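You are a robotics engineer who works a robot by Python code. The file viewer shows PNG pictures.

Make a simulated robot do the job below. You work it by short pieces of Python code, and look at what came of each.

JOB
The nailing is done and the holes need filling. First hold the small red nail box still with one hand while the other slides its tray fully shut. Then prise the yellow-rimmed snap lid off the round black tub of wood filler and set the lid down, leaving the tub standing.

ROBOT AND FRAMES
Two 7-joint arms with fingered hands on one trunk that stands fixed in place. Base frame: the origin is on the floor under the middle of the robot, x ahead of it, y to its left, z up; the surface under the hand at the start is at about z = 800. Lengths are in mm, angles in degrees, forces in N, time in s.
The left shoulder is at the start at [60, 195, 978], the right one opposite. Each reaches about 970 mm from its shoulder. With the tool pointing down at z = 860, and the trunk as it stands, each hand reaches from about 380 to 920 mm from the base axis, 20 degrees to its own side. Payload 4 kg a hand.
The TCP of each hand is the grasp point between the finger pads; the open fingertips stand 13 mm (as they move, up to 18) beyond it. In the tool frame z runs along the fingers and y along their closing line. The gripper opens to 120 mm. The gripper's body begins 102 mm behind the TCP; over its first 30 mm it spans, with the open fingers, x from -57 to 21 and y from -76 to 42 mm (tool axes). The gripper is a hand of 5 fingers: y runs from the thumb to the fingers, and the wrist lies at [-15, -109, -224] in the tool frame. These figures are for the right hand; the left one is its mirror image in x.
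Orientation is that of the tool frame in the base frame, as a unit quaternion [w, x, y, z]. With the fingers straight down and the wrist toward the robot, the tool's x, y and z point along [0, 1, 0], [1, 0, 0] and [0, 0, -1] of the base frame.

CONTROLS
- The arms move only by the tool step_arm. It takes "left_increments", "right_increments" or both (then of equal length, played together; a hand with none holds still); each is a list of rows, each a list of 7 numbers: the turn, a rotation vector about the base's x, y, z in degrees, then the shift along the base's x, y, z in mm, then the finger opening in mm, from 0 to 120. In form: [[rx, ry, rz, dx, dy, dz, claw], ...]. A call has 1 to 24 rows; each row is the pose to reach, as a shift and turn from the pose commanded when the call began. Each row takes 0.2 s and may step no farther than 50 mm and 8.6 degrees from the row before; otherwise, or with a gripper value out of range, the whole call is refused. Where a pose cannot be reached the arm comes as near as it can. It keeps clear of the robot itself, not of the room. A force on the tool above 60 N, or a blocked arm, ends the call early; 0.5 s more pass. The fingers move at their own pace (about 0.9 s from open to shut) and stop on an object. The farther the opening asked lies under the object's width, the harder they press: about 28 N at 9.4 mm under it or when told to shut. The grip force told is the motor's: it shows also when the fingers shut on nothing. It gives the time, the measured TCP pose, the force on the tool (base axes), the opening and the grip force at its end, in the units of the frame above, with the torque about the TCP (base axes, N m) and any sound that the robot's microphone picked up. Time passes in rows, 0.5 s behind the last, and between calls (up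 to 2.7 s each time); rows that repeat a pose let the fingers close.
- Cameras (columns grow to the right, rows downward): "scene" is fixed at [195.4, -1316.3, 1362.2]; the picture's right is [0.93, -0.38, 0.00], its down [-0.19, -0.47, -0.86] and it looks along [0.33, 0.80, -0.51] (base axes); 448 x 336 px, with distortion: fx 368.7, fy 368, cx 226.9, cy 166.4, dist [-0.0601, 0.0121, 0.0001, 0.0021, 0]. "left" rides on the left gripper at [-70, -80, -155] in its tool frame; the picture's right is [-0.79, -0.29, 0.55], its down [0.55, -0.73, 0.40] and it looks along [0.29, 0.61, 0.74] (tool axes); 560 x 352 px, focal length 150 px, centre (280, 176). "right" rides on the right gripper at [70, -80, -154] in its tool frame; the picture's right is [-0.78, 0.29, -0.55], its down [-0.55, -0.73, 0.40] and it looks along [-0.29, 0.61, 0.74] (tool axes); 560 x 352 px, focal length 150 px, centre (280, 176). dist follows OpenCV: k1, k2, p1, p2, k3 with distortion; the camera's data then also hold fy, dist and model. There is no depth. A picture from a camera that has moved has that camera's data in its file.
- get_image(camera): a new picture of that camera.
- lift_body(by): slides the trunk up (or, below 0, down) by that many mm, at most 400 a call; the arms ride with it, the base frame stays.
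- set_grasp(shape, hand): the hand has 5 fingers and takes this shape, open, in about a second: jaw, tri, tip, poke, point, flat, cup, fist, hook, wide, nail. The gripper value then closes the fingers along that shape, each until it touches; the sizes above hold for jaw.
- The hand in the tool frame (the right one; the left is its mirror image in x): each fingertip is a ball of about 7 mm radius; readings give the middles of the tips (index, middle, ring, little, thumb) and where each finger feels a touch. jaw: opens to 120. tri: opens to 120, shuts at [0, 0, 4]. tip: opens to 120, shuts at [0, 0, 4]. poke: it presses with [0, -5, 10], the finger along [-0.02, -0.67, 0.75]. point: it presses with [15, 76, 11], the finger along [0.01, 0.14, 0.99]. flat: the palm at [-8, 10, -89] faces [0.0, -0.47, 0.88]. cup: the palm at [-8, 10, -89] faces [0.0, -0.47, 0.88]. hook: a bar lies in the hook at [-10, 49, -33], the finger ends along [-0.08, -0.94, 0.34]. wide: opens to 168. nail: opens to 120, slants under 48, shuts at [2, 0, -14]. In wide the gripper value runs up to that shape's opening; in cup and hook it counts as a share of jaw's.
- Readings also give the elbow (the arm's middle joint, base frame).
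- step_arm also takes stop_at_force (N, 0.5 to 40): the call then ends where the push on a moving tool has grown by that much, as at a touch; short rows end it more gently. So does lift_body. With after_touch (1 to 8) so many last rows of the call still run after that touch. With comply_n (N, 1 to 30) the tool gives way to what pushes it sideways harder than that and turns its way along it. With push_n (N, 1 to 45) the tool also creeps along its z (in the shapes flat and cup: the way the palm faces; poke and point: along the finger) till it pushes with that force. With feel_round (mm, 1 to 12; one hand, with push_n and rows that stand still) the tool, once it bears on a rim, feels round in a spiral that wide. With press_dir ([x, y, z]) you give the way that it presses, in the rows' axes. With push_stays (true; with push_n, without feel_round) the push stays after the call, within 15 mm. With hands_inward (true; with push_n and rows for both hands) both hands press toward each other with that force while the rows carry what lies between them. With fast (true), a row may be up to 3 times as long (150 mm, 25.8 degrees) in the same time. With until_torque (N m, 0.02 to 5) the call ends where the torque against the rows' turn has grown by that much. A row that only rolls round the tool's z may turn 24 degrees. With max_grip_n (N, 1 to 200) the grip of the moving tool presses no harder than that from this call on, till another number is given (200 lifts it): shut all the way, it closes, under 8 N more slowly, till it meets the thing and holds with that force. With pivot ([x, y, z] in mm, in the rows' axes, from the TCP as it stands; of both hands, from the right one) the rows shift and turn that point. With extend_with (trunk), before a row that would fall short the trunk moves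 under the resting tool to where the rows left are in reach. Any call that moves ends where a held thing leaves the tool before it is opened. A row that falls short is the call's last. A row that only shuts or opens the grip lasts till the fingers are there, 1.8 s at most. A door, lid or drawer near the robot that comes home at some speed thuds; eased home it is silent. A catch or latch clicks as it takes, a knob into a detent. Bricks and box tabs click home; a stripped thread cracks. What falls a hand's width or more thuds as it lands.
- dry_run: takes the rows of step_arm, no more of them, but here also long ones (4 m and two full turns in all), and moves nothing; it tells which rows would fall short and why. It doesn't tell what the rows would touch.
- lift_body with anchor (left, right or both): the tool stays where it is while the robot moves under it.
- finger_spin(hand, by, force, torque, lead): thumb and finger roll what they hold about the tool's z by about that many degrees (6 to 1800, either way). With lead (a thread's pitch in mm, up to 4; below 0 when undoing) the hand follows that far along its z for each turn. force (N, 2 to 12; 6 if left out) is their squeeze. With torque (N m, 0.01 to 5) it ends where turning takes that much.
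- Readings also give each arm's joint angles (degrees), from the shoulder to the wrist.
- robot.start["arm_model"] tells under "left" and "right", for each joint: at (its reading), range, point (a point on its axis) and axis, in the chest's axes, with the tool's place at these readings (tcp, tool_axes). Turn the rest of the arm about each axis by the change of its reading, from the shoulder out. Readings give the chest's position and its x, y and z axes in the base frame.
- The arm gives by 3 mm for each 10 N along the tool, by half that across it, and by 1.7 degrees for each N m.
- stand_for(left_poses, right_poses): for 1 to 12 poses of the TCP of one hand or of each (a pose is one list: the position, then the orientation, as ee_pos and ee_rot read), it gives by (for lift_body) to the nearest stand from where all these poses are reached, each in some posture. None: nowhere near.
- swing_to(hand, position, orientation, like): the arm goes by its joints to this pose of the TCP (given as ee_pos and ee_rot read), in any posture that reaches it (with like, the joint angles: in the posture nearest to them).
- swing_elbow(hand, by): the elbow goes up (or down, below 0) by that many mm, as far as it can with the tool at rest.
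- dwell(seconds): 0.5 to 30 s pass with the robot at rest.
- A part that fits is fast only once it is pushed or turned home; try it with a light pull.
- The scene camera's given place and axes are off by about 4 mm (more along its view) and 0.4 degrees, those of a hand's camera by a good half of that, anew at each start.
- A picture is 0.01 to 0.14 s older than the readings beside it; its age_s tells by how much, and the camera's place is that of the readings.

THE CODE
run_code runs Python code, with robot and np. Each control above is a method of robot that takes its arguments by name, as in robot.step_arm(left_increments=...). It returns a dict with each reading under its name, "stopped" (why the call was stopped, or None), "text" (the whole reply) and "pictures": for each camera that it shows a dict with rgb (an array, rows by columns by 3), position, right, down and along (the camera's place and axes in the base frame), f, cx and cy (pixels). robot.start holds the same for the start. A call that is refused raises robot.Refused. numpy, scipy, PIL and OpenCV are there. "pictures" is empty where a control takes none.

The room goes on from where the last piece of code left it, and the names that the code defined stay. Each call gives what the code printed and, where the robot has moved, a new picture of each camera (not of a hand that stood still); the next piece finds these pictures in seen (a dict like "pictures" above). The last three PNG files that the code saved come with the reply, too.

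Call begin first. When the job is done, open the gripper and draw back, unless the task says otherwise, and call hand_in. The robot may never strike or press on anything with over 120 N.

Request:
begin()

```text
The code runs in /workdir/runs/start0.
t: 0.0
left_ee_pos: [588.9, -66.0, 1061.4]
left_ee_rot: [-0.001, 0.707, 0.707, 0.0]
left_ft_force: [0.1, -0.5, 0.2]
left_ft_torque: [0.0, 0.0, -0.01]
left_finger_gap: 119.5
left_grasp_force: 0.1
left_shape: jaw
left_fingertips: [[-5.5, 67.2, 5.4], [10.5, 67.0, 5.3], [27.9, 68.6, -0.7], [43.4, 69.0, -17.9], [-0.3, -66.7, 1.7]]
left_joint angles: [-82.9, 46.5, -63.3, 84.0, 6.4, 47.6, 27.4]
left_elbow: [127.4, 30.1, 1283.6]
right_ee_pos: [424.7, -495.9, 1054.7]
right_ee_rot: [-0.001, 0.707, 0.707, 0.0]
right_ft_force: [-0.7, 0.8, 0.5]
right_ft_torque: [-0.02, -0.01, -0.02]
right_finger_gap: 119.8
right_grasp_force: 0.0
right_shape: jaw
right_fingertips: [[6.1, 67.2, 5.5], [-11.5, 66.7, 5.1], [-28.1, 68.0, 0.2], [-42.8, 69.1, -17.5], [-0.5, -66.6, 1.8]]
right_joint angles: [23.5, -12.9, -1.5, 102.5, 0.0, 49.0, -31.8]
right_elbow: [20.0, -302.6, 1313.2]
trunk travel left (down, up): [-400.0, 190.0]
chest position: [1.2, -0.5, 977.1]
chest axes: [[1.0, 0.0002, -0.0011], [-0.0002, 1.0, 0.0015], [0.0011, -0.0015, 1.0]]
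at 0 s; pictures: scene, right, left
```

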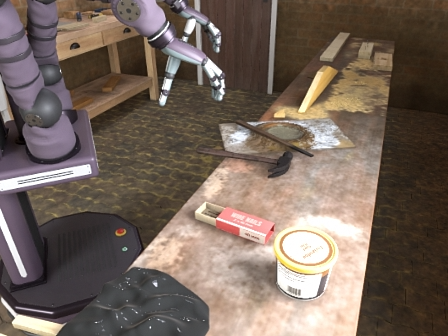

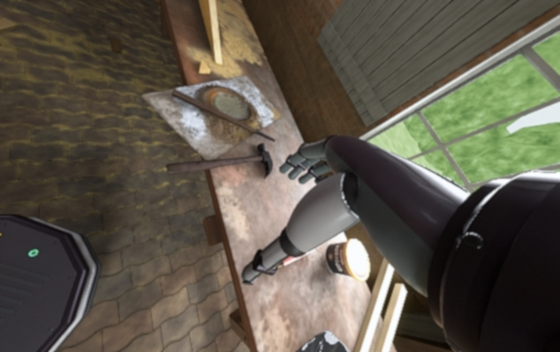

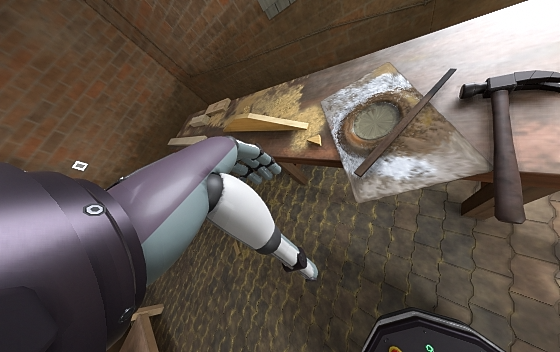

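```python
import numpy as np, cv2, json
from PIL import Image
s=robot.start
print(s.keys())
for k,v in s['pictures'].items():
    print(k,{a:(b if a!='rgb' else b.shape) for a,b in v.items()})
print(s['arm_model'])
def save(p,name,scale=3,crop=None):
    im=p['rgb']
    if crop: im=im[crop[1]:crop[3],crop[0]:crop[2]]
    Image.fromarray(im).resize((im.shape[1]*scale,im.shape[0]*scale),Image.BICUBIC).save(name)
save(s['pictures']['scene'],'scene.png',3)
save(s['pictures']['scene'],'scene_c.png',7,(180,180,360,310))
save(s['pictures']['right'],'right.png',3)
```

```text
dict_keys(['stopped', 'text', 't', 'left_ee_pos', 'left_ee_rot', 'left_ft_force', 'left_ft_torque', 'left_finger_gap', 'left_grasp_force', 'left_shape', 'left_fingertips', 'left_joint angles', 'left_elbow', 'right_ee_pos', 'right_ee_rot', 'right_ft_force', 'right_ft_torque', 'right_finger_gap', 'right_grasp_force', 'right_shape', 'right_fingertips', 'right_joint angles', 'right_elbow', 'trunk travel left (down, up)', 'chest position', 'chest axes', 'pictures', 'arm_model'])
scene {'position': array([  195.4, -1316.3,  1362.2]), 'right': array([ 0.9259, -0.3778,  0.    ]), 'down': array([-0.1925, -0.4717, -0.8605]), 'along': array([ 0.3251,  0.7967, -0.5095]), 'f': 368.7, 'cx': 226.9, 'cy': 166.4, 'fy': 368.0, 'dist': array([-0.0601,  0.0121,  0.0001,  0.0021,  0.    ]), 'model': 'radial', 'age_s': 0.078, 'rgb': (336, 448, 3)}
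right {'position': array([ 345.6, -427.1, 1208.9]), 'right': array([ 0.2926, -0.7853,  0.5455]), 'down': array([-0.7356, -0.5494, -0.3963]), 'along': array([ 0.6109, -0.2853, -0.7384]), 'f': 149.7, 'cx': 280.0, 'cy': 176.0, 'age_s': 0.031, 'rgb': (352, 560, 3)}
left {'position': array([ 509. , -136.6, 1216.4]), 'right': array([-0.2905, -0.7848, -0.5476]), 'down': array([-0.7361,  0.5489, -0.3961]), 'along': array([ 0.6114,  0.288 , -0.7371]), 'f': 149.7, 'cx': 280.0, 'cy': 176.0, 'age_s': 0.028, 'rgb': (352, 560, 3)}
{'left': {'at': [-82.85, 46.5, -63.32, 83.95, 6.39, 47.61, 27.38], 'range': [[-129.0, 129.0], [-84.0, 118.0], [-147.0, 147.0], [2.0, 147.0], [-164.0, 164.0], [-115.0, 115.0], [-172.0, 172.0]], 'point': [[59.1, 138.9, -156.0], [59.0, 196.1, 0.1], [68.4, 149.7, 94.6], [125.3, 30.3, 306.1], [230.2, -23.4, 324.5], [477.6, -47.7, 308.2], [519.8, -47.8, 252.4]], 'axis': [[-0.001, 0.3443, 0.9389], [0.9923, 0.1168, -0.0418], [-0.0893, 0.4388, -0.8942], [0.3687, 0.8485, 0.3796], [-0.9295, 0.3403, 0.142], [0.3673, 0.8883, 0.2755], [-0.6027, 0.0017, 0.798]], 'slides': [False, False, False, False, False, False, False], 'tcp': [586.4, -63.1, 84.7], 'tool_axes': [[0.0003, 1.0, -0.0019], [1.0, -0.0003, 0.0011], [0.0011, -0.0019, -1.0]]}, 'right': {'at': [23.48, -12.89, -1.46, 102.54, 0.04, 48.95, -31.83], 'range': [[-129.0, 129.0], [-84.0, 118.0], [-147.0, 147.0], [2.0, 147.0], [-164.0, 164.0], [-115.0, 115.0], [-172.0, 172.0]], 'point': [[59.1, -136.4, -155.6], [59.0, -193.2, 0.6], [37.2, -219.6, 100.7], [19.8, -298.5, 336.7], [122.2, -356.5, 356.5], [313.0, -507.4, 303.0], [355.2, -507.5, 247.1]], 'axis': [[0.001, 0.3415, -0.9399], [0.3981, 0.862, 0.3137], [-0.2056, -0.2494, 0.9463], [0.4208, 0.8505, 0.3155], [0.9071, -0.3979, -0.1372], [0.4208, 0.8503, 0.3162], [0.6026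, -0.0014, -0.798]], 'slides': [False, False, False, False, False, False, False], 'tcp': [421.9, -492.8, 79.4], 'tool_axes': [[-0.0002, 1.0, -0.0019], [1.0, 0.0002, 0.001], [0.001, -0.0019, -1.0]]}}
at 0 s; pictures: scene.png, scene_c.png, right.png
```

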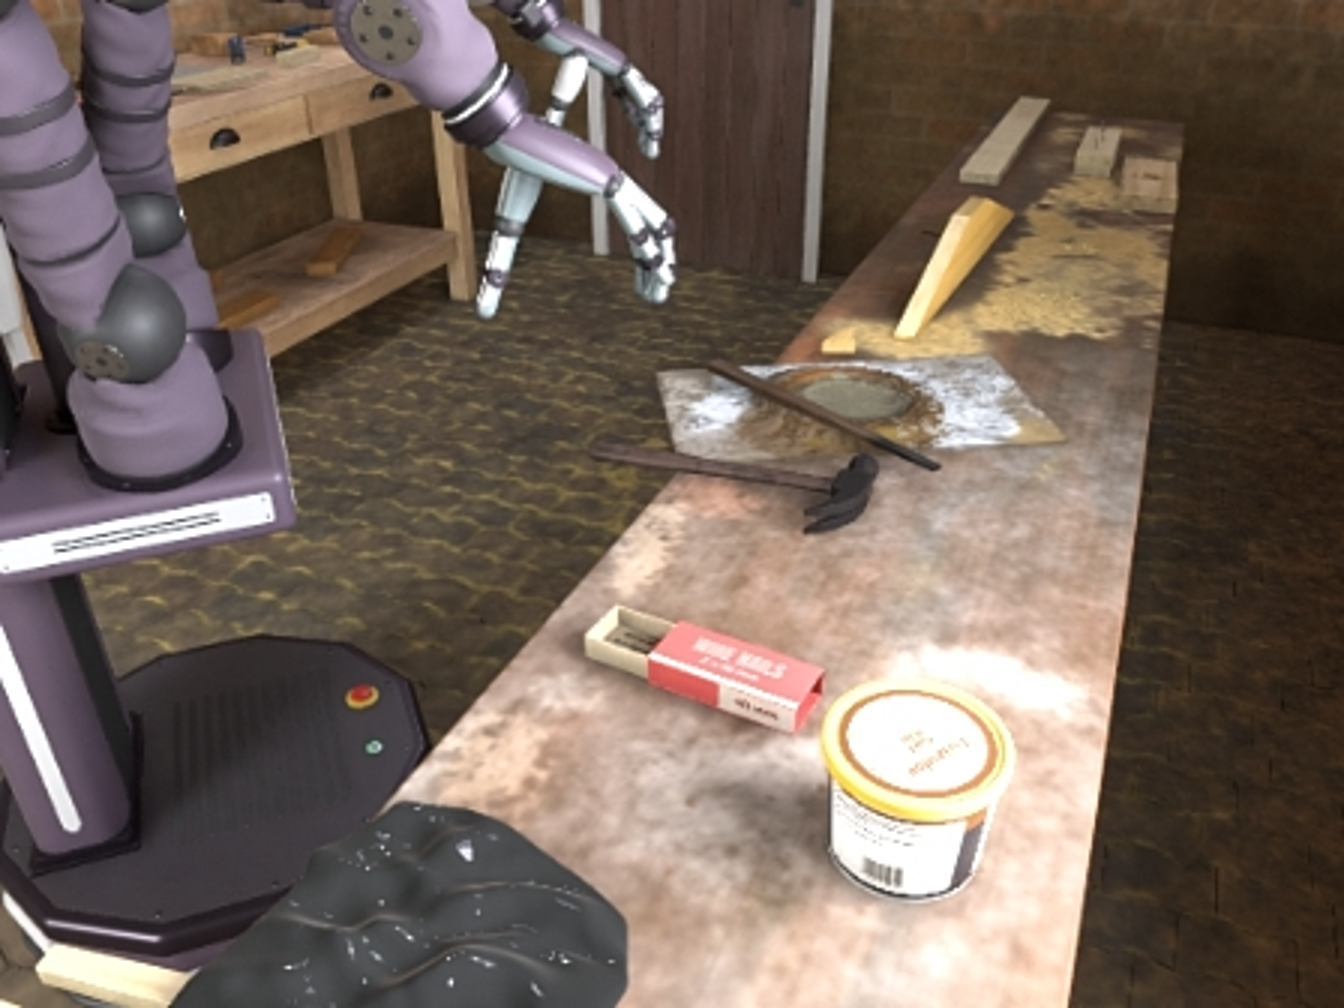

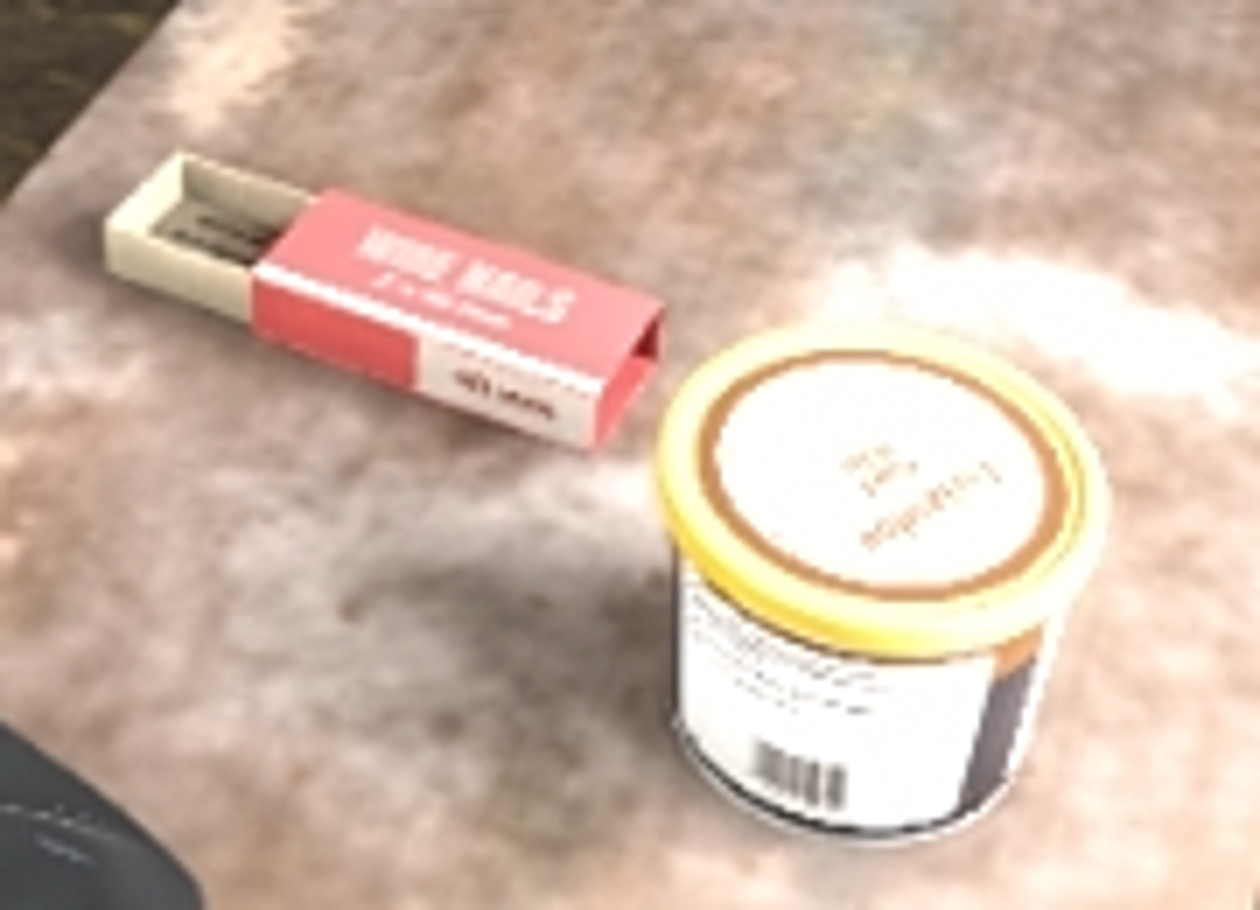

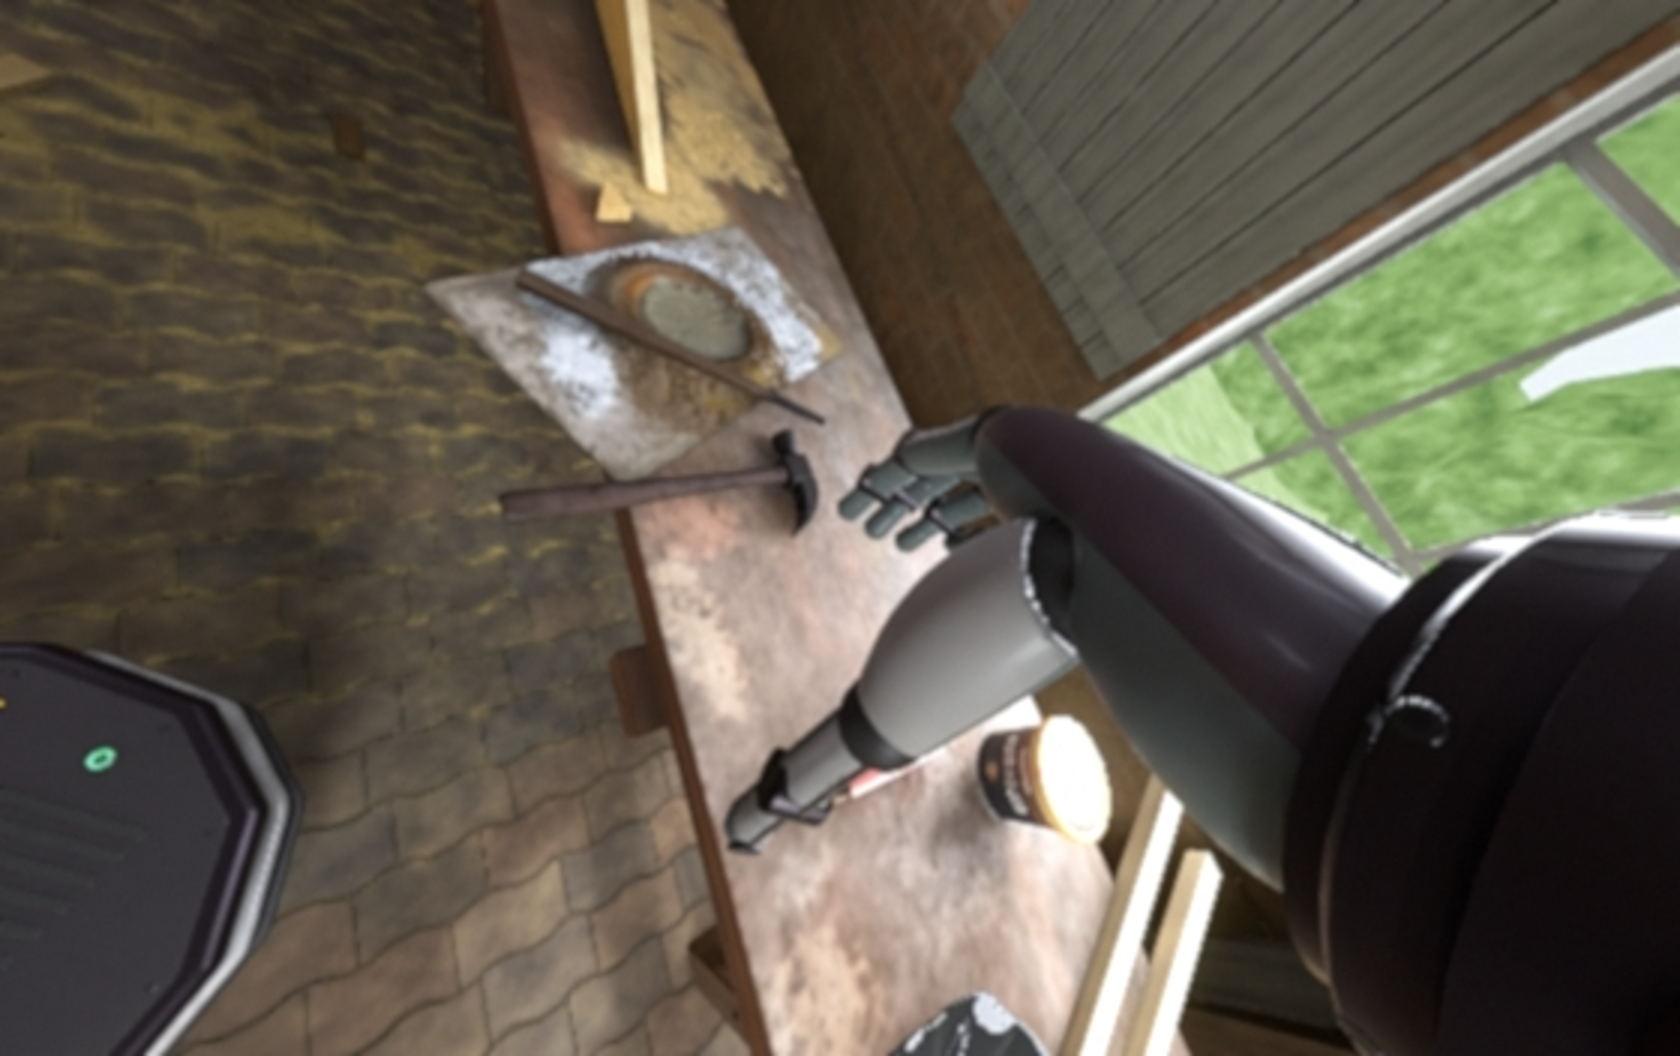

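```python
from scipy.spatial.transform import Rotation as Rot
np.set_printoptions(precision=1,suppress=True,linewidth=160)
def ray(p,u,v):
    x=(u-p['cx'])/p['f']; y=(v-p['cy'])/p.get('fy',p['f'])
    if 'dist' in p:
        K=np.array([[p['f'],0,p['cx']],[0,p['fy'],p['cy']],[0,0,1.]])
        x,y=cv2.undistortPoints(np.array([[[u,v]]],float),K,np.array(p['dist'],float))[0,0]
    d=x*np.array(p['right'])+y*np.array(p['down'])+np.array(p['along'])
    return np.array(p['position'],float),d/np.linalg.norm(d)
def onz(p,u,v,z):
    o,d=ray(p,u,v); return o+d*(z-o[2])/d[2]
def proj(p,P):
    P=np.atleast_2d(np.array(P,float))-p['position']
    c=np.stack([P@p['right'],P@p['down'],P@p['along']],1)
    x=c[:,0]/c[:,2];y=c[:,1]/c[:,2]
    if 'dist' in p:
        k1,k2,p1,p2,k3=p['dist'];r=x*x+y*y;m=1+k1*r+k2*r*r+k3*r**3
        x,y=x*m+2*p1*x*y+p2*(r+2*x*x),y*m+p1*(r+2*y*y)+2*p2*x*y
    return np.stack([x*p['f']+p['cx'],y*p.get('fy',p['f'])+p['cy']],1)
def tri(*obs):
    A=np.zeros((3,3));b=np.zeros(3);L=[]
    for p,u,v in obs:
        o,d=ray(p,u,v);M=np.eye(3)-np.outer(d,d);A+=M;b+=M@o;L.append((o,M))
    X=np.linalg.solve(A,b);return X,[round(float(np.linalg.norm(M@(X-o))),1) for o,M in L]
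S0=s['pictures']['scene'];R0=s['pictures']['right'];L0=s['pictures']['left']
def c7(u,v): return (180+(u+.5)/7-.5,180+(v+.5)/7-.5)
for n,(u,v) in dict(trayNL=(106,272),slvNL=(252,328),slvNR=(592,451),slvFR=(658,360)).items():
    print(n,onz(S0,*c7(u,v),800))
for z in (825,830):
  for n,(u,v) in dict(trayNLt=(104,220),trayFLt=(182,152),slvNLt=(252,266),slvFLt=(328,188),slvNRt=(600,383),slvFRt=(664,300)).items():
    print(z,n,onz(S0,*c7(u,v),z))
print(tri((S0,*c7(880,470)),(R0,1075/3,777/3)))
print('hammer end',tri((S0,592/3,452/3),(R0,502/3,507/3),(L0,510,219)))
print('plate corner',tri((S0,657/3,372/3),(R0,428/3,289/3)),tri((S0,1066/3,440/3),(R0,842/3,352/3),(L0,388,62)))
for u,v in [(420,770),(675,475),(1065,1000),(1135,560)]: print(onz(S0,u/3,v/3,800))
```

```text
trayNL [ 388.4 -637.   800. ]
slvNL [ 424.6 -683.9  800. ]
slvNR [ 502.8 -780.7  800. ]
slvFR [ 543.  -749.9  800. ]
825 trayNLt [ 387.9 -640.1  825. ]
825 trayFLt [ 425.5 -613.1  825. ]
825 slvNLt [ 425.7 -682.3  825. ]
825 slvFLt [ 465.2 -652.   825. ]
825 slvNRt [ 505.6 -777.9  825. ]
825 slvFRt [ 543.5 -749.5  825. ]
830 trayNLt [ 386.1 -646.4  830. ]
830 trayFLt [ 423.3 -619.6  830. ]
830 slvNLt [ 423.5 -688.2  830. ]
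830 slvFLt [ 462.7 -658.2  830. ]
830 slvNRt [ 502.7 -782.9  830. ]
830 slvFRt [ 540.3 -754.8  830. ]
(array([ 517.1, -903.2,  890.3]), [2.5, 2.5])
hammer end (array([ 498.2, -315.7,  807.8]), [4.2, 6.3, 4.1])
plate corner (array([ 643.6, -134.1,  796.3]), [2.7, 2.7]) (array([ 989.6, -482.2,  799.9]), [4.0, 6.0, 2.7])
[ 240. -717.  800.]
[ 567.3 -389.3  800. ]
[  544.5 -1040.    800. ]
[ 899.1 -696.7  800. ]
at 0 s; pictures: none, as the robot has not moved
```

```python
for u,v in [(1165,780),(1200,855),(1080,1050),(1150,1050),(985,995),(900,1050)]:
    print((u,v),onz(R0,u/3,v/3,800),onz(R0,u/3,v/3,900))
for u,v in [(45,960),(400,805),(625,930),(500,820),(310,860)]: print('scene',onz(S0,u/3,v/3,800),onz(S0,u/3,v/3,850))
ST={'r':s}
def q2R(q): return Rot.from_quat([q[1],q[2],q[3],q[0]])
def R2q(R):
    q=R.as_quat(); return [float(q[3]),float(q[0]),float(q[1]),float(q[2])]
def upd(r):
    d=dict(ST['r']); d.update(r); ST['r']=d; return r
def pose(h): return np.array(ST['r'][h+'_ee_pos'],float),q2R(ST['r'][h+'_ee_rot'])
def show(r=None,hands=('left','right')):
    r=r or ST['r']
    print('t',r.get('t'),'stopped',r.get('stopped'), 'sound' , [ (k,v) for k,v in r.items() if 'sound' in k or 'heard' in k])
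    for h in hands:
        if h+'_ee_pos' in r:
            print(h,'pos',r[h+'_ee_pos'],'rot',r[h+'_ee_rot'],'F',r[h+'_ft_force'],'T',r[h+'_ft_torque'],'gap',r[h+'_finger_gap'],'grip',r[h+'_grasp_force'],'elbow',r[h+'_elbow'],'q',r[h+'_joint angles'])
            for k,v in r.items():
                if k.startswith(h) and ('touch' in k or 'mean' in k): print('   ',k,v)
GAP={'left':120,'right':120}
def rows_to(h,P,R=None,gap=None,step=30,astep=6,n=None,frm=None):
    p0,R0_=frm or pose(h)
    R=R0_ if R is None else R
    g=GAP[h] if gap is None else gap
    d=np.array(P,float)-p0; rv=np.degrees((R*R0_.inv()).as_rotvec())
    n=n or max(1,int(np.ceil(max(np.linalg.norm(d)/step,np.linalg.norm(rv)/astep))))
    return [[*map(float,rv*k/n),*map(float,d*k/n),float(g)] for k in range(1,n+1)]
def go(h,P,R=None,gap=None,step=30,astep=6,n=None,quiet=False,**kw):
    rows=rows_to(h,P,R,gap,step,astep,n)
    if gap is not None: GAP[h]=gap
    while rows:
        ch=rows[:24]; rest=rows[24:]
        r=upd(robot.step_arm(**{h+'_increments':ch},**kw))
        if r['stopped'] or not rest: break
        l=ch[-1]; Rl=Rot.from_rotvec(np.radians(l[:3]))
        rows=[[*map(float,np.degrees((Rot.from_rotvec(np.radians(x[:3]))*Rl.inv()).as_rotvec())),*[x[i]-l[i] for i in (3,4,5)],x[6]] for x in rest]
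    if not quiet: show(r,(h,))
    return r
def dry(h,P,R=None,n=8):
    r=robot.dry_run(**{h+'_increments':rows_to(h,P,R,n=n)}); return r['text']
RD=Rot.from_matrix(np.array([[0,1,0],[1,0,0],[0,0,-1.]]).T)
def ori(yaw,pitch=0,roll=0):
    # yaw about base z; pitch>0 swings the fingers forward; roll about heading
    return Rot.from_euler('z',yaw,degrees=True)*Rot.from_euler('x',roll,degrees=True)*Rot.from_euler('y',-pitch,degrees=True)*RD
print(ori(0,30).as_matrix().round(2).tolist())
print(dry('right',[380,-680,1060],ori(-50)))
```

```text
(1165, 780) [  641.7 -1266.5   800. ] [  569.3 -1061.2   900. ]
(1200, 855) [  560.5 -1338.8   800. ] [  507.9 -1115.9   900. ]
(1080, 1050) [  306.1 -1032.5   800. ] [ 315.7 -884.4  900. ]
(1150, 1050) [  324.7 -1155.9   800. ] [ 329.8 -977.7  900. ]
(985, 995) [ 320.6 -893.   800. ] [ 326.7 -779.   900. ]
(900, 1050) [ 271.2 -800.7  800. ] [ 289.4 -709.3  900. ]
scene [  -1.5 -793.8  800. ] [  16.  -840.3  850. ]
scene [ 220.7 -745.4  800. ] [ 218.5 -796.2  850. ]
scene [ 329.2 -898.7  800. ] [ 317.3 -935.8  850. ]
scene [ 281.2 -784.   800. ] [ 273.6 -831.3  850. ]
scene [ 157.2 -772.4  800. ] [ 160.6 -820.7  850. ]
[[0.0, 0.87, 0.5], [1.0, 0.0, 0.0], [0.0, 0.5, -0.87]]
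every row is in reach
right fingertips at the last pose, as now bent (base frame): [[426.0, -726.0, 1056.0], [413.0, -737.0, 1056.0], [401.0, -749.0, 1061.0], [390.0, -759.0, 1079.0], [335.0, -628.0, 1059.0]]
at 0 s; pictures: scene
```

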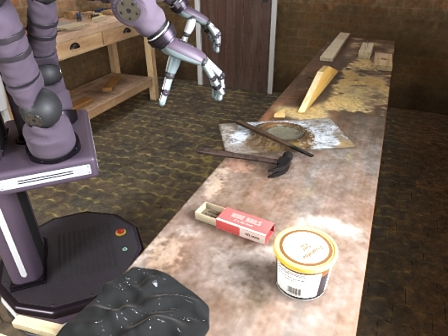

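```python
r=go('right',[340,-740,1030],ori(-55))
print(r['text'])
print(r.keys())
```

```text
t 3.5 stopped None sound []
right pos [337.2, -738.2, 1030.7] rot [0.002, 0.954, 0.3, -0.001] F [0.5, 0.0, 0.7] T [0.02, 0.0, 0.01] gap 119.9 grip 0.0 elbow [81.0, -341.2, 1298.7] q [40.9, -0.3, -9.1, 89.0, -19.5, 39.2, 10.0]
t: 3.5
left_ee_pos: [588.6, -66.3, 1061.4]
left_ee_rot: [-0.001, 0.707, 0.707, 0.0]
left_ft_force: [0.0, -0.4, -0.3]
left_ft_torque: [0.03, -0.05, -0.04]
left_finger_gap: 119.5
left_grasp_force: 0.1
left_shape: jaw
left_fingertips: [[-5.5, 67.2, 5.4], [10.5, 67.0, 5.3], [27.9, 68.6, -0.7], [43.4, 69.0, -17.9], [-0.3, -66.7, 1.7]]
left_joint angles: [-82.9, 46.5, -63.3, 84.0, 6.4, 47.7, 27.4]
left_elbow: [125.7, 26.1, 1283.3]
right_ee_pos: [337.2, -738.2, 1030.7]
right_ee_rot: [0.002, 0.954, 0.3, -0.001]
right_ft_force: [0.5, 0.0, 0.7]
right_ft_torque: [0.02, 0.0, 0.01]
right_finger_gap: 119.9
right_grasp_force: 0.0
right_shape: jaw
right_fingertips: [[6.1, 67.2, 5.5], [-11.5, 66.7, 5.1], [-28.1, 68.0, 0.2], [-42.8, 69.1, -17.5], [-0.5, -66.6, 1.8]]
right_joint angles: [40.9, -0.3, -9.1, 89.0, -19.5, 39.2, 10.0]
right_elbow: [81.0, -341.2, 1298.7]
right joints allow a turn about the tool's z of: [120.0, -90.0]
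trunk travel left (down, up): [-400.0, 190.0]
chest position: [1.3, -0.9, 977.1]
chest axes: [[1.0, 0.0, -0.0011], [0.0, 1.0, 0.0019], [0.0011, -0.0019, 1.0]]
dict_keys(['stopped', 'text', 't', 'left_ee_pos', 'left_ee_rot', 'left_ft_force', 'left_ft_torque', 'left_finger_gap', 'left_grasp_force', 'left_shape', 'left_fingertips', 'left_joint angles', 'left_elbow', 'right_ee_pos', 'right_ee_rot', 'right_ft_force', 'right_ft_torque', 'right_finger_gap', 'right_grasp_force', 'right_shape', 'right_fingertips', 'right_joint angles', 'right_elbow', "right joints allow a turn about the tool's z of", 'trunk travel left (down, up)', 'chest position', 'chest axes', 'pictures'])
at 3 s; pictures: scene, right
```

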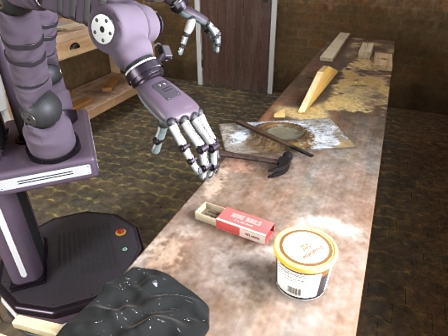

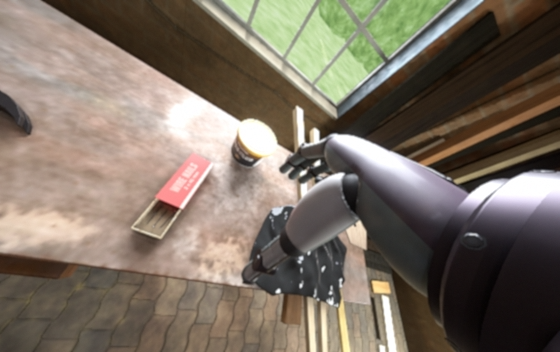

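```python
R1=seen['right'];S1=seen['scene']
save(R1,'a.png',7,(115,105,305,250))
save(R1,'b.png',3)
```

```text
at 3 s; pictures: a.png, b.png
```

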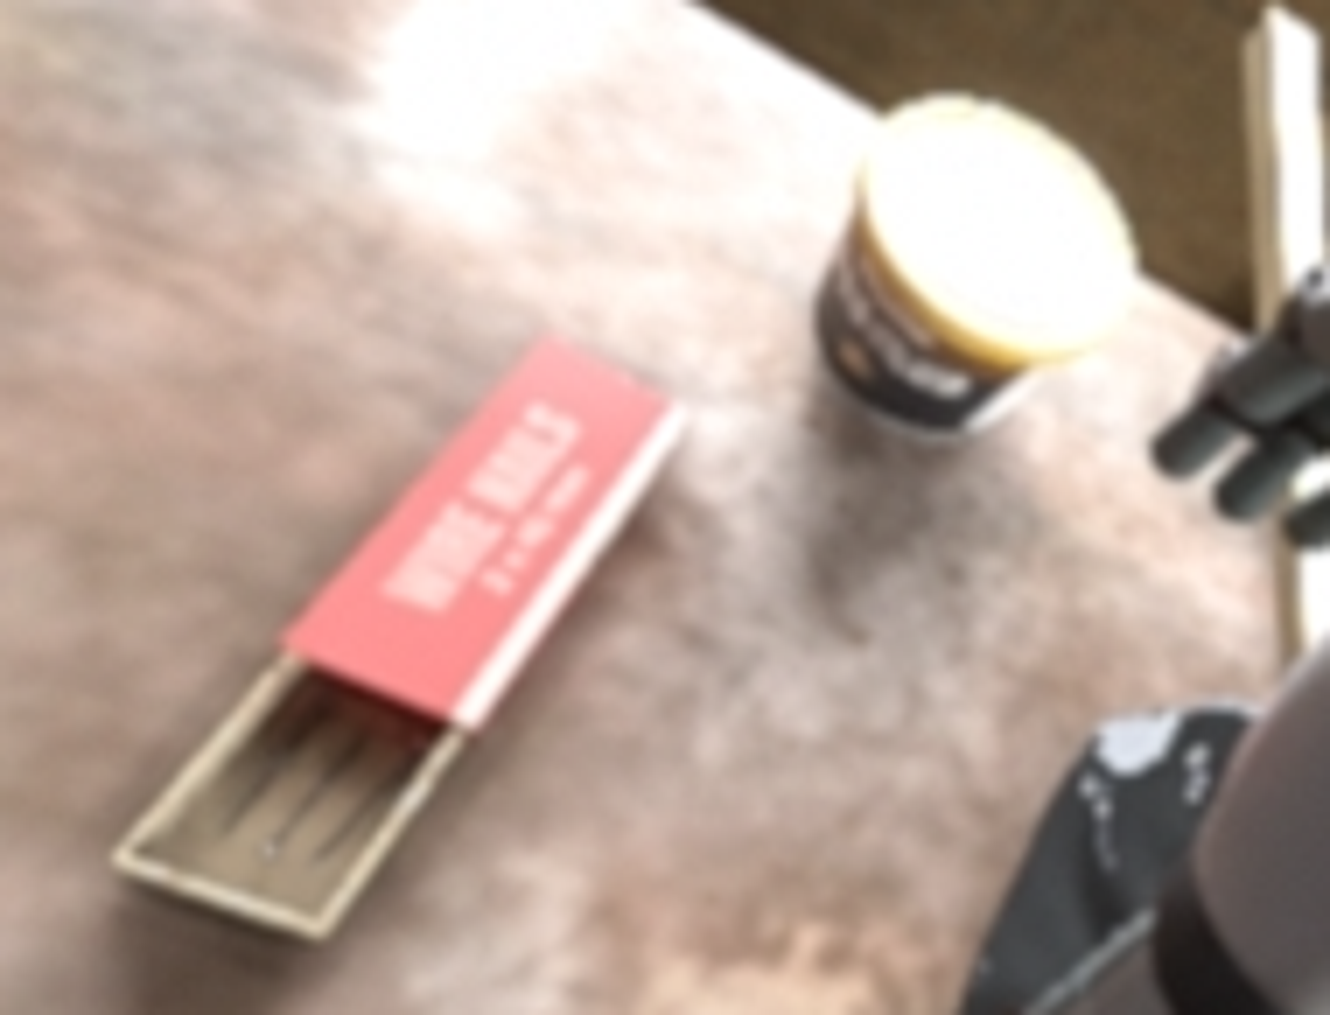

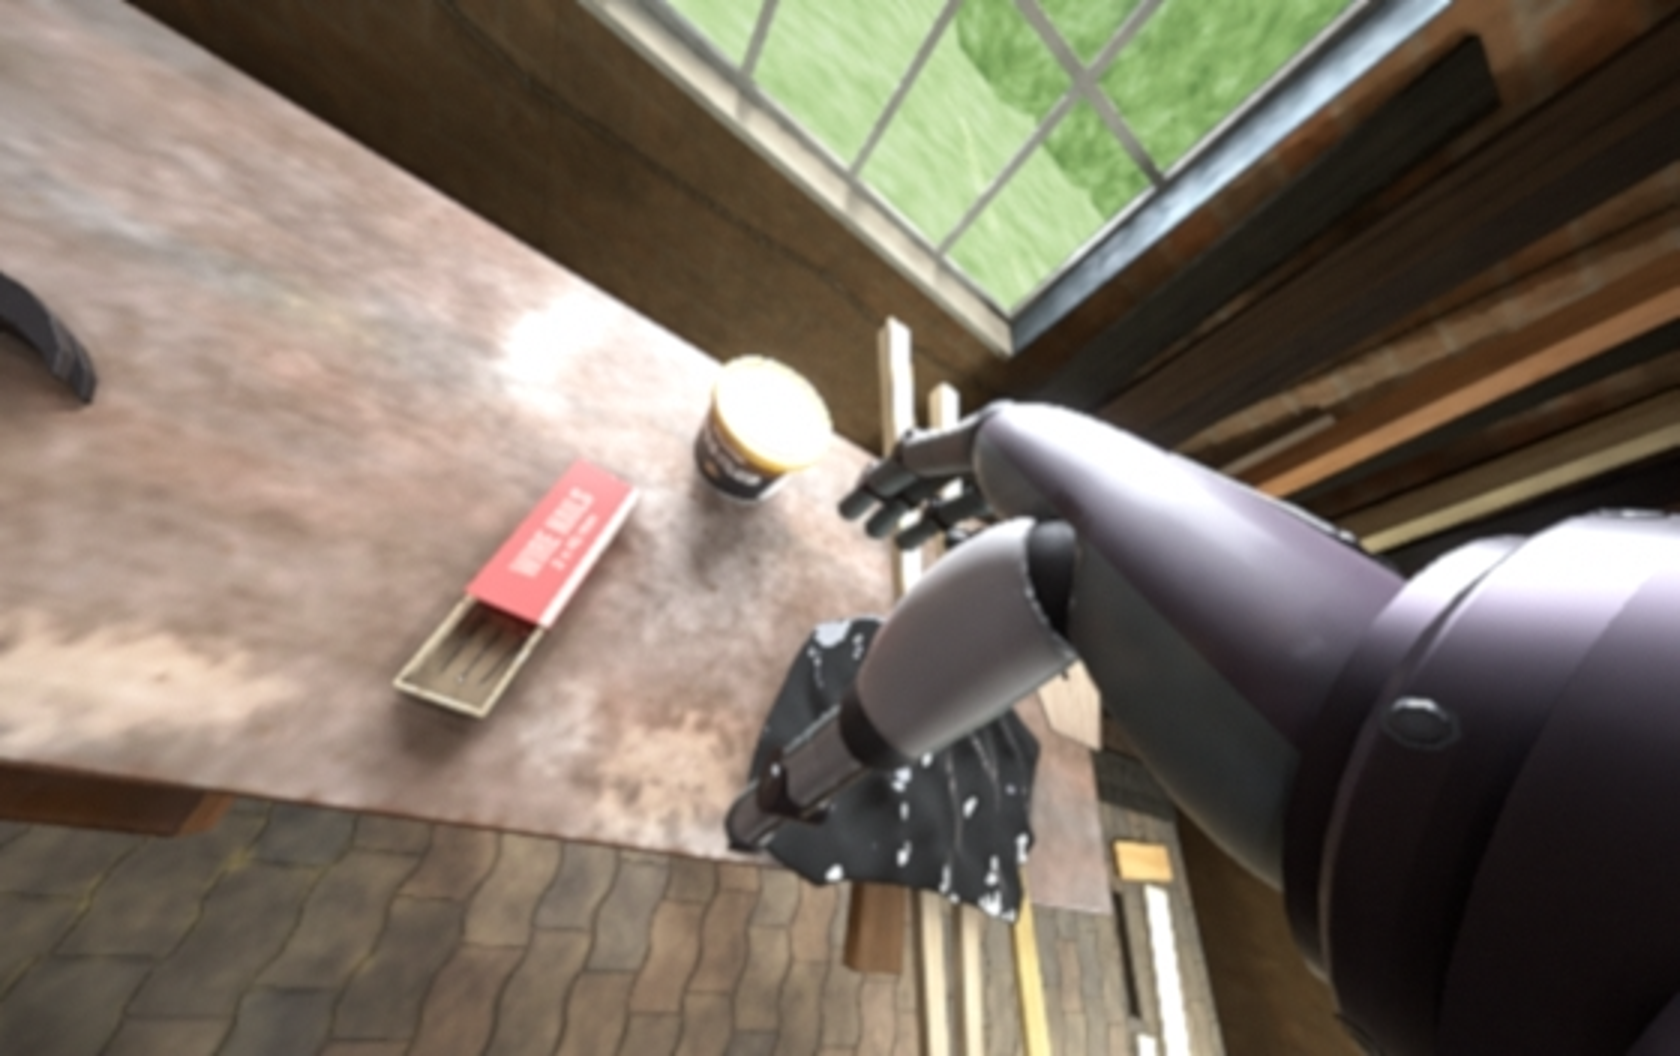

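```python
def cz(x0,y0,k): return lambda u,v:(x0+(u+.5)/k-.5,y0+(v+.5)/k-.5)
a=cz(115,105,7)
pairs=dict(trayN=((104,220),(326,940)),trayF=((182,152),(110,858)),slvNL=((252,266),(478,732)),slvFL=((328,188),(278,643)),slvNR=((600,383),(692,402)),slvFR=((664,300),(548,330)))
for n,(A,B) in pairs.items(): print(n,tri((S0,*c7(*A)),(R1,*a(*B))), onz(R1,*a(*B),827))
from scipy.optimize import least_squares
def circfit(obs,x0):
    th=np.linspace(0,2*np.pi,1440)
    def res(x):
        C=np.stack([x[0]+x[3]*np.cos(th),x[1]+x[3]*np.sin(th),0*th+x[2]],1);o=[]
        for p,pts in obs:
            q=proj(p,C)
            for t in pts: o.append(np.min(np.linalg.norm(q-t,axis=1)))
        return o
    f=least_squares(res,x0,diff_step=1e-4);return f.x,np.round(f.fun,1)
print('brown ring(scene z=890)',[onz(S0,*c7(*p),890) for p in [(698,450),(850,350),(1068,495),(920,601)]])
print('lid',circfit([(S0,[c7(*p) for p in [(655,460),(700,365),(850,322),(1000,360),(1108,500),(1050,600),(900,635),(740,575)]]),(R1,[a(*p) for p in [(862,170),(890,115),(955,92),(1060,140),(1137,260),(1110,330),(1030,355),(920,280)]])],[517,-903,890,56]))
print('base',circfit([(S0,[c7(*p) for p in [(672,720),(720,790),(800,832),(890,845),(980,815),(1022,765)]]),(R1,[a(*p) for p in [(815,320),(835,380),(890,425),(945,440),(995,425)]])],[517,-903,800,46]))
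for P,R in [([406,-627,830],ori(-60,45)),([445,-667,830],ori(-60,45)),([445,-667,830],ori(-65,60)),([517,-850,860],ori(-65,60)),([520,-600,860],ori(-60,50))]:
    print(P,robot.stand_for(left_poses=[[*P,*R2q(R)]])['text'])
```

```text
trayN (array([ 386.5, -636.1,  821.9]), [2.4, 2.4]) [ 383.6 -635.6  827. ]
trayF (array([ 426.7, -604.9,  818.7]), [1.4, 1.4]) [ 423.6 -605.4  827. ]
slvNL (array([ 422.6, -683.8,  826.1]), [2.5, 2.5]) [ 419.9 -683.2  827. ]
slvFL (array([ 465.2, -650.1,  823.3]), [0.8, 0.8]) [ 463.1 -649.8  827. ]
slvNR (array([ 503.7, -782. ,  829.2]), [0.5, 0.5]) [ 505.3 -783.   827. ]
slvFR (array([ 543.9, -749.3,  824.9]), [0.3, 0.3]) [ 543.  -748.7  827. ]
brown ring(scene z=890) [array([ 479.8, -876.8,  890. ]), array([ 539. , -857.3,  890. ]), array([ 560.6, -928.9,  890. ]), array([ 504., -946.,  890.])]
lid (array([ 520.4, -902.9,  892.9,   58.9]), array([0.5, 0.1, 0.3, 0.5, 0.8, 0.2, 0.7, 0.1, 0.5, 0.5, 1.2, 0.3, 0.1, 0.8, 0.4, 1.1]))
base (array([ 520. , -902.4,  803.6,   50.3]), array([0.1, 0.1, 0.2, 0.1, 0.1, 0.1, 0.2, 0.2, 0.1, 0.2, 0. ]))
[406, -627, 830] by: 0.0
[445, -667, 830] by: None
[445, -667, 830] by: None
[517, -850, 860] by: None
[520, -600, 860] by: 0.0
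at 3 s; pictures: scene
```

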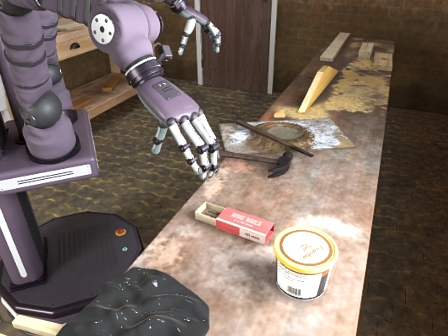

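```python
AM=robot.start['arm_model']
def fk(h,q,chest=None):
    m=AM[h]; R=np.eye(3); t=np.zeros(3); pts=[]
    for i in range(7):
        p=np.array(m['point'][i]); a=np.array(m['axis'][i]); a=a/np.linalg.norm(a)
        pts.append(R@p+t)
        Ri=Rot.from_rotvec(a*np.radians(q[i]-m['at'][i])).as_matrix()
        t=t+R@(p-Ri@p); R=R@Ri
    C=np.array(ST['r']['chest position'] if chest is None else chest); A=np.array(ST['r']['chest axes']).T
    return A@(R@np.array(m['tcp'])+t)+C, Rot.from_matrix(A@R@np.array(m['tool_axes']).T), np.array(pts)@A.T+C
for h in ('left','right'):
    p,R,pts=fk(h,ST['r'][h+'_joint angles']); print(h,p,pose(h)[0],np.degrees((R*pose(h)[1].inv()).magnitude())); print(pts)
def ik(h,P,R,q0=None,chest=None,w=0.02,elz=None):
    q0=np.array(ST['r'][h+'_joint angles'] if q0 is None else q0,float); rg=np.array(AM[h]['range'])
    def res(q):
        p,Rr,pts=fk(h,q,chest)
        o=[*(p-P),*(np.degrees((Rr*R.inv()).as_rotvec())*4),*(w*(q-q0))]
        if elz is not None: o.append(0.1*(pts[3][2]-elz))
        return o
    f=least_squares(res,np.clip(q0,rg[:,0]+3.1,rg[:,1]-3.1),bounds=(rg[:,0]+3,rg[:,1]-3))
    return f.x,float(np.linalg.norm(f.fun[:6]))
r=upd(robot.set_grasp(shape='flat',hand='left')); print(r['left_fingertips'],r['left_finger_gap'])
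for n,(u,v) in dict(claw=(808,530),head=(865,460),neck=(840,490),handle=(592,452),fileend=(938,468)).items(): print(n,onz(S0,u/3,v/3,810))
print(onz(R1,90/3,403/3,810))
```

```text
left [ 587.   -64.4 1060.6] [ 588.6  -66.3 1061.4] 0.06716706505276465
[[  60.2  138.3  821.3]
 [  60.3  195.2  977.5]
 [  69.7  148.6 1071.9]
 [ 126.7   28.8 1283.1]
 [ 231.6  -25.1 1301.2]
 [ 478.9  -49.5 1284.5]
 [ 521.   -49.5 1228.5]]
right [ 337.3 -735.8 1032.5] [ 337.2 -738.2 1030.7] 0.12103617428074076
[[  60.2 -137.   821.2]
 [  60.3 -194.1  977.3]
 [  59.8 -230.1 1076.7]
 [  83.1 -341.1 1298.9]
 [ 155.3 -435.8 1307.1]
 [ 262.6 -654.6 1255.9]
 [ 286.8 -689.4 1200.1]]
[[-11.6, 113.8, -22.2], [11.0, 123.6, -14.9], [33.3, 115.0, -21.5], [55.3, 89.4, -33.6], [-52.7, 70.6, -51.4]] 114.1
claw [ 636.6 -550.3  810. ]
head [ 756.1 -451.   810. ]
neck [ 701.2 -496.   810. ]
handle [ 498.  -326.6  810. ]
fileend [ 817.3 -494.4  810. ]
[ 630.4 -537.4  810. ]
at 4 s; pictures: scene, left
```

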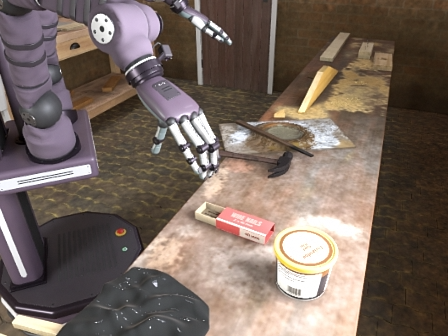

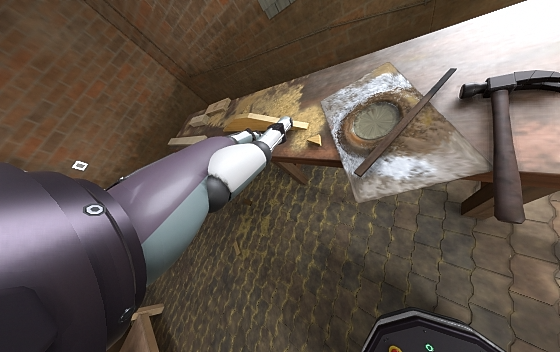

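```python
BN=np.array([442.5,-666.7,0]); BF=np.array([524,-765.8,0]); D=(BF-BN)/np.linalg.norm(BF-BN); N=np.array([-D[1],D[0],0]); Z=np.array([0,0,1.])
byaw=np.degrees(np.arctan2(D[1],D[0])); print(D.round(3).tolist(),byaw,np.linalg.norm(BF-BN))
for roll in (-10,-15,-20,-25,-30):
    P=BN+70*D+818*Z; R=ori(byaw+90,0,roll)
    q,e=ik('right',P,R); print(roll,q,round(e,1),fk('right',q)[2][[3,5]].round(0).tolist(), robot.stand_for(right_poses=[[*P,*R2q(R)]])['text'])
TIPL=np.array([11,123.6,-14.9])
for yaw,pitch in [(-51,10),(-58,10),(-62,10),(-58,15),(-58,5)]:
    R=ori(yaw,pitch); ps=[]
    for a_ in (-90,0):
        P=BN+a_*D+821*Z-R.apply(TIPL); q,e=ik('left',P,R); ps.append([*P,*R2q(R)])
        print(yaw,pitch,a_,P,q,round(e,1),fk('left',q)[2][[3,5]].round(0).tolist())
    print(robot.stand_for(left_poses=ps)['text'])
print(dry('right',BN+70*D+930*Z,ori(byaw+90,0,-22)))
```

```text
[0.635, -0.772, 0.0] -50.56606581420652 128.30845646332116
-10 [ 69.   41.2  34.9  53.7   1.   65.6 -95.3] 0.0 [[172.0, -495.0, 1128.0], [388.0, -771.0, 1041.0]] by: 0.0
-15 [ 72.4  37.8  36.9  61.4   2.4  57.9 -99.3] 0.0 [[154.0, -492.0, 1145.0], [375.0, -756.0, 1038.0]] by: 0.0
-20 [  76.5   35.3   40.3   68.2    3.1   50.7 -103. ] 0.0 [[137.0, -489.0, 1158.0], [363.0, -742.0, 1033.0]] by: 0.0
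-25 [  82.2   34.1   46.5   74.6    1.8   43.6 -105.9] 0.0 [[117.0, -489.0, 1165.0], [352.0, -727.0, 1027.0]] by: 0.0
-30 [  44.4   27.8  -24.6   91.6 -111.8  -50.    17.1] 0.0 [[188.0, -434.0, 1204.0], [340.0, -713.0, 1019.0]] by: 0.0
-51 10 -90 [ 301.8 -511.5  784.9] [-100.3   80.6  -33.7   73.1   14.2   13.    29.1] 0.0 [[18.0, -125.0, 1122.0], [222.0, -389.0, 986.0]]
-51 10 0 [ 359.  -581.   784.9] [-87.1  94.4 -33.4  39.7   9.2  27.8  31.5] 0.0 [[99.0, -151.0, 1042.0], [279.0, -458.0, 986.0]]
by: None
-58 10 -90 [ 312.9 -502.   784.9] [-93.4  75.2 -25.5  77.    9.7   7.5  19.5] 0.0 [[56.0, -114.0, 1151.0], [248.0, -370.0, 986.0]]
-58 10 0 [ 370.  -571.5  784.9] [-83.4  89.8 -26.1  44.5   9.8  22.9  18.1] 0.0 [[117.0, -143.0, 1066.0], [305.0, -440.0, 986.0]]
by: 0.0
-62 10 -90 [ 319.7 -497.2  784.9] [-88.6  72.6 -20.2  78.7   5.9   5.2  14.9] 0.0 [[82.0, -106.0, 1164.0], [264.0, -361.0, 986.0]]
-62 10 0 [ 376.9 -566.7  784.9] [-80.3  87.7 -21.1  45.8   9.4  21.4  10.3] 0.0 [[133.0, -137.0, 1076.0], [322.0, -431.0, 986.0]]
by: 0.0
-58 15 -90 [ 314.8 -505.   774.6] [-96.   77.1 -27.6  80.7  10.1  -1.1  22.4] 0.0 [[41.0, -118.0, 1141.0], [241.0, -359.0, 963.0]]
-58 15 0 [ 371.9 -574.6  774.6] [-85.6  89.4 -27.4  51.4   8.3  12.6  21.4] 0.0 [[104.0, -144.0, 1069.0], [298.0, -429.0, 963.0]]
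by: 0.0
-58 5 -90 [ 311.4 -499.7  795.4] [-91.3  74.8 -24.3  71.9  10.9  16.8  16.5] 0.0 [[68.0, -113.0, 1153.0], [256.0, -384.0, 1009.0]]
-58 5 0 [ 368.6 -569.2  795.4] [-80.7  92.4 -25.7  34.   10.8  34.7  16.5] 0.0 [[133.0, -144.0, 1049.0], [314.0, -453.0, 1009.0]]
by: None
every row is in reach
right fingertips at the last pose, as now bent (base frame): [[537.0, -676.0, 923.0], [547.0, -689.0, 929.0], [557.0, -699.0, 940.0], [562.0, -703.0, 963.0], [437.0, -765.0, 928.0]]
at 4 s; pictures: scene
```

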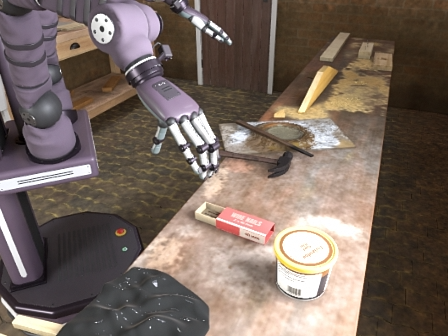

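```python
RH=ori(byaw+90,0,-15)
r=go('right',BN+72*D+930*Z,RH,gap=56,astep=5)
def tips(h):
    p,R=pose(h); return R.apply(np.array(ST['r'][h+'_fingertips'],float))+p
print(r['right_fingertips']); print(tips('right'))
r=go('right',BN+72*D+900*Z,RH,gap=84,n=4)
print(r['right_fingertips']); print(tips('right'))
```

```text
t 8.9 stopped None sound []
right pos [488.8, -723.0, 929.0] rot [0.117, 0.424, 0.896, -0.055] F [0.5, 0.4, 0.3] T [-0.02, 0.01, -0.01] gap 56.0 grip 0.1 elbow [187.1, -452.9, 1183.5] q [54.1, 31.3, 8.4, 48.4, 20.4, 73.4, -100.2]
[[5.9, 35.4, 5.7], [-11.0, 35.5, 4.6], [-26.9, 36.1, 0.4], [-42.4, 38.1, -14.9], [0.0, -36.3, 3.9]]
[[ 513.5 -697.3  922. ]
 [ 523.7 -709.6  927.4]
 [ 533.3 -720.3  935.5]
 [ 541.8 -727.6  954.3]
 [ 461.4 -746.8  925.2]]
t 10.3 stopped None sound []
right pos [489.1, -723.0, 900.0] rot [0.116, 0.423, 0.897, -0.055] F [0.0, -0.9, 0.2] T [-0.01, -0.03, -0.01] gap 83.6 grip 0.0 elbow [190.7, -458.1, 1178.6] q [55.0, 32.1, 8.3, 51.5, 21.3, 70.2, -102.6]
[[6.1, 47.6, 5.0], [-10.8, 48.7, 4.8], [-27.1, 49.9, -0.2], [-42.5, 52.3, -15.3], [-0.2, -50.1, 4.2]]
[[ 522.9 -689.2  893.6]
 [ 534.1 -701.   898.1]
 [ 544.2 -711.4  907.1]
 [ 553.1 -718.4  925.6]
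 [ 451.2 -755.8  896. ]]
at 10 s; pictures: scene, right, left
```

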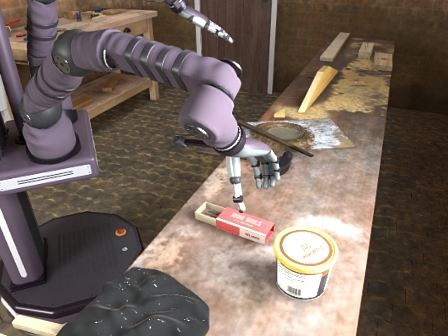

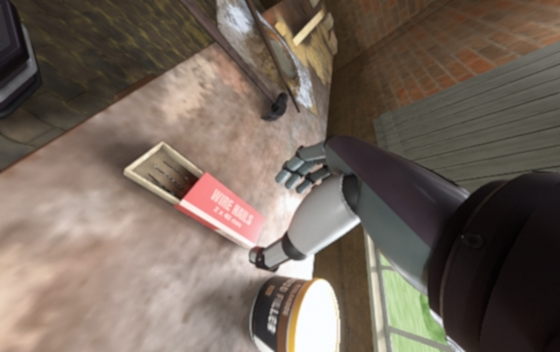

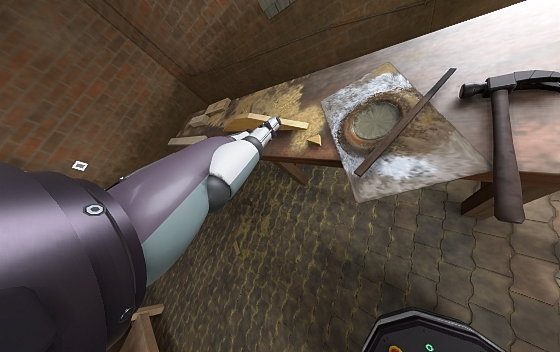

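```python
R2=seen['right'];S2=seen['scene']
print(ST['r']['left_fingertips'])
def overlay(p,name,crop,k,lines=(),pts=(),gamma=1):
    im=p['rgb'][crop[1]:crop[3],crop[0]:crop[2]]
    if gamma!=1: im=(255*(im/255.)**gamma).astype(np.uint8)
    im=cv2.resize(im,None,fx=k,fy=k,interpolation=cv2.INTER_CUBIC)
    f=lambda P:((proj(p,P)-crop[:2]+.5)*k-.5)
    for L in lines: cv2.polylines(im,[np.round(f(L)).astype(np.int32)],False,(0,255,0),1,cv2.LINE_AA)
    for P in pts:
        u,v=f(P)[0]; cv2.circle(im,(int(u),int(v)),3,(0,0,255),-1)
    Image.fromarray(im).save(name)
def rect(a0,a1,w,z): return np.array([BN+a*D+b*N+z*Z for a,b in [(a0,-w),(a0,w),(a1,w),(a1,-w),(a0,-w)]])
def circ(c,r,z): 
    th=np.linspace(0,2*np.pi,73); return np.stack([c[0]+r*np.cos(th),c[1]+r*np.sin(th),z+0*th],1)
TUB0=np.array([520,-903.])
L=[rect(0,128,26.5,826),rect(0,128,26.5,800),rect(-60,0,25,824),circ(TUB0,59,893),circ(TUB0,50,802)]
overlay(R2,'a.png',(110,125,290,270),7,L,tips('right'))
overlay(R2,'b.png',(230,255,360,352),9,[])
overlay(S2,'c.png',(180,150,360,310),7,L,tips('right'))
```

```text
[[-11.5, 117.1, -26.0], [11.0, 127.3, -19.5], [33.0, 119.8, -25.7], [55.2, 90.1, -33.5], [-45.8, 76.5, -53.2]]
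at 10 s; pictures: a.png, b.png, c.png
```

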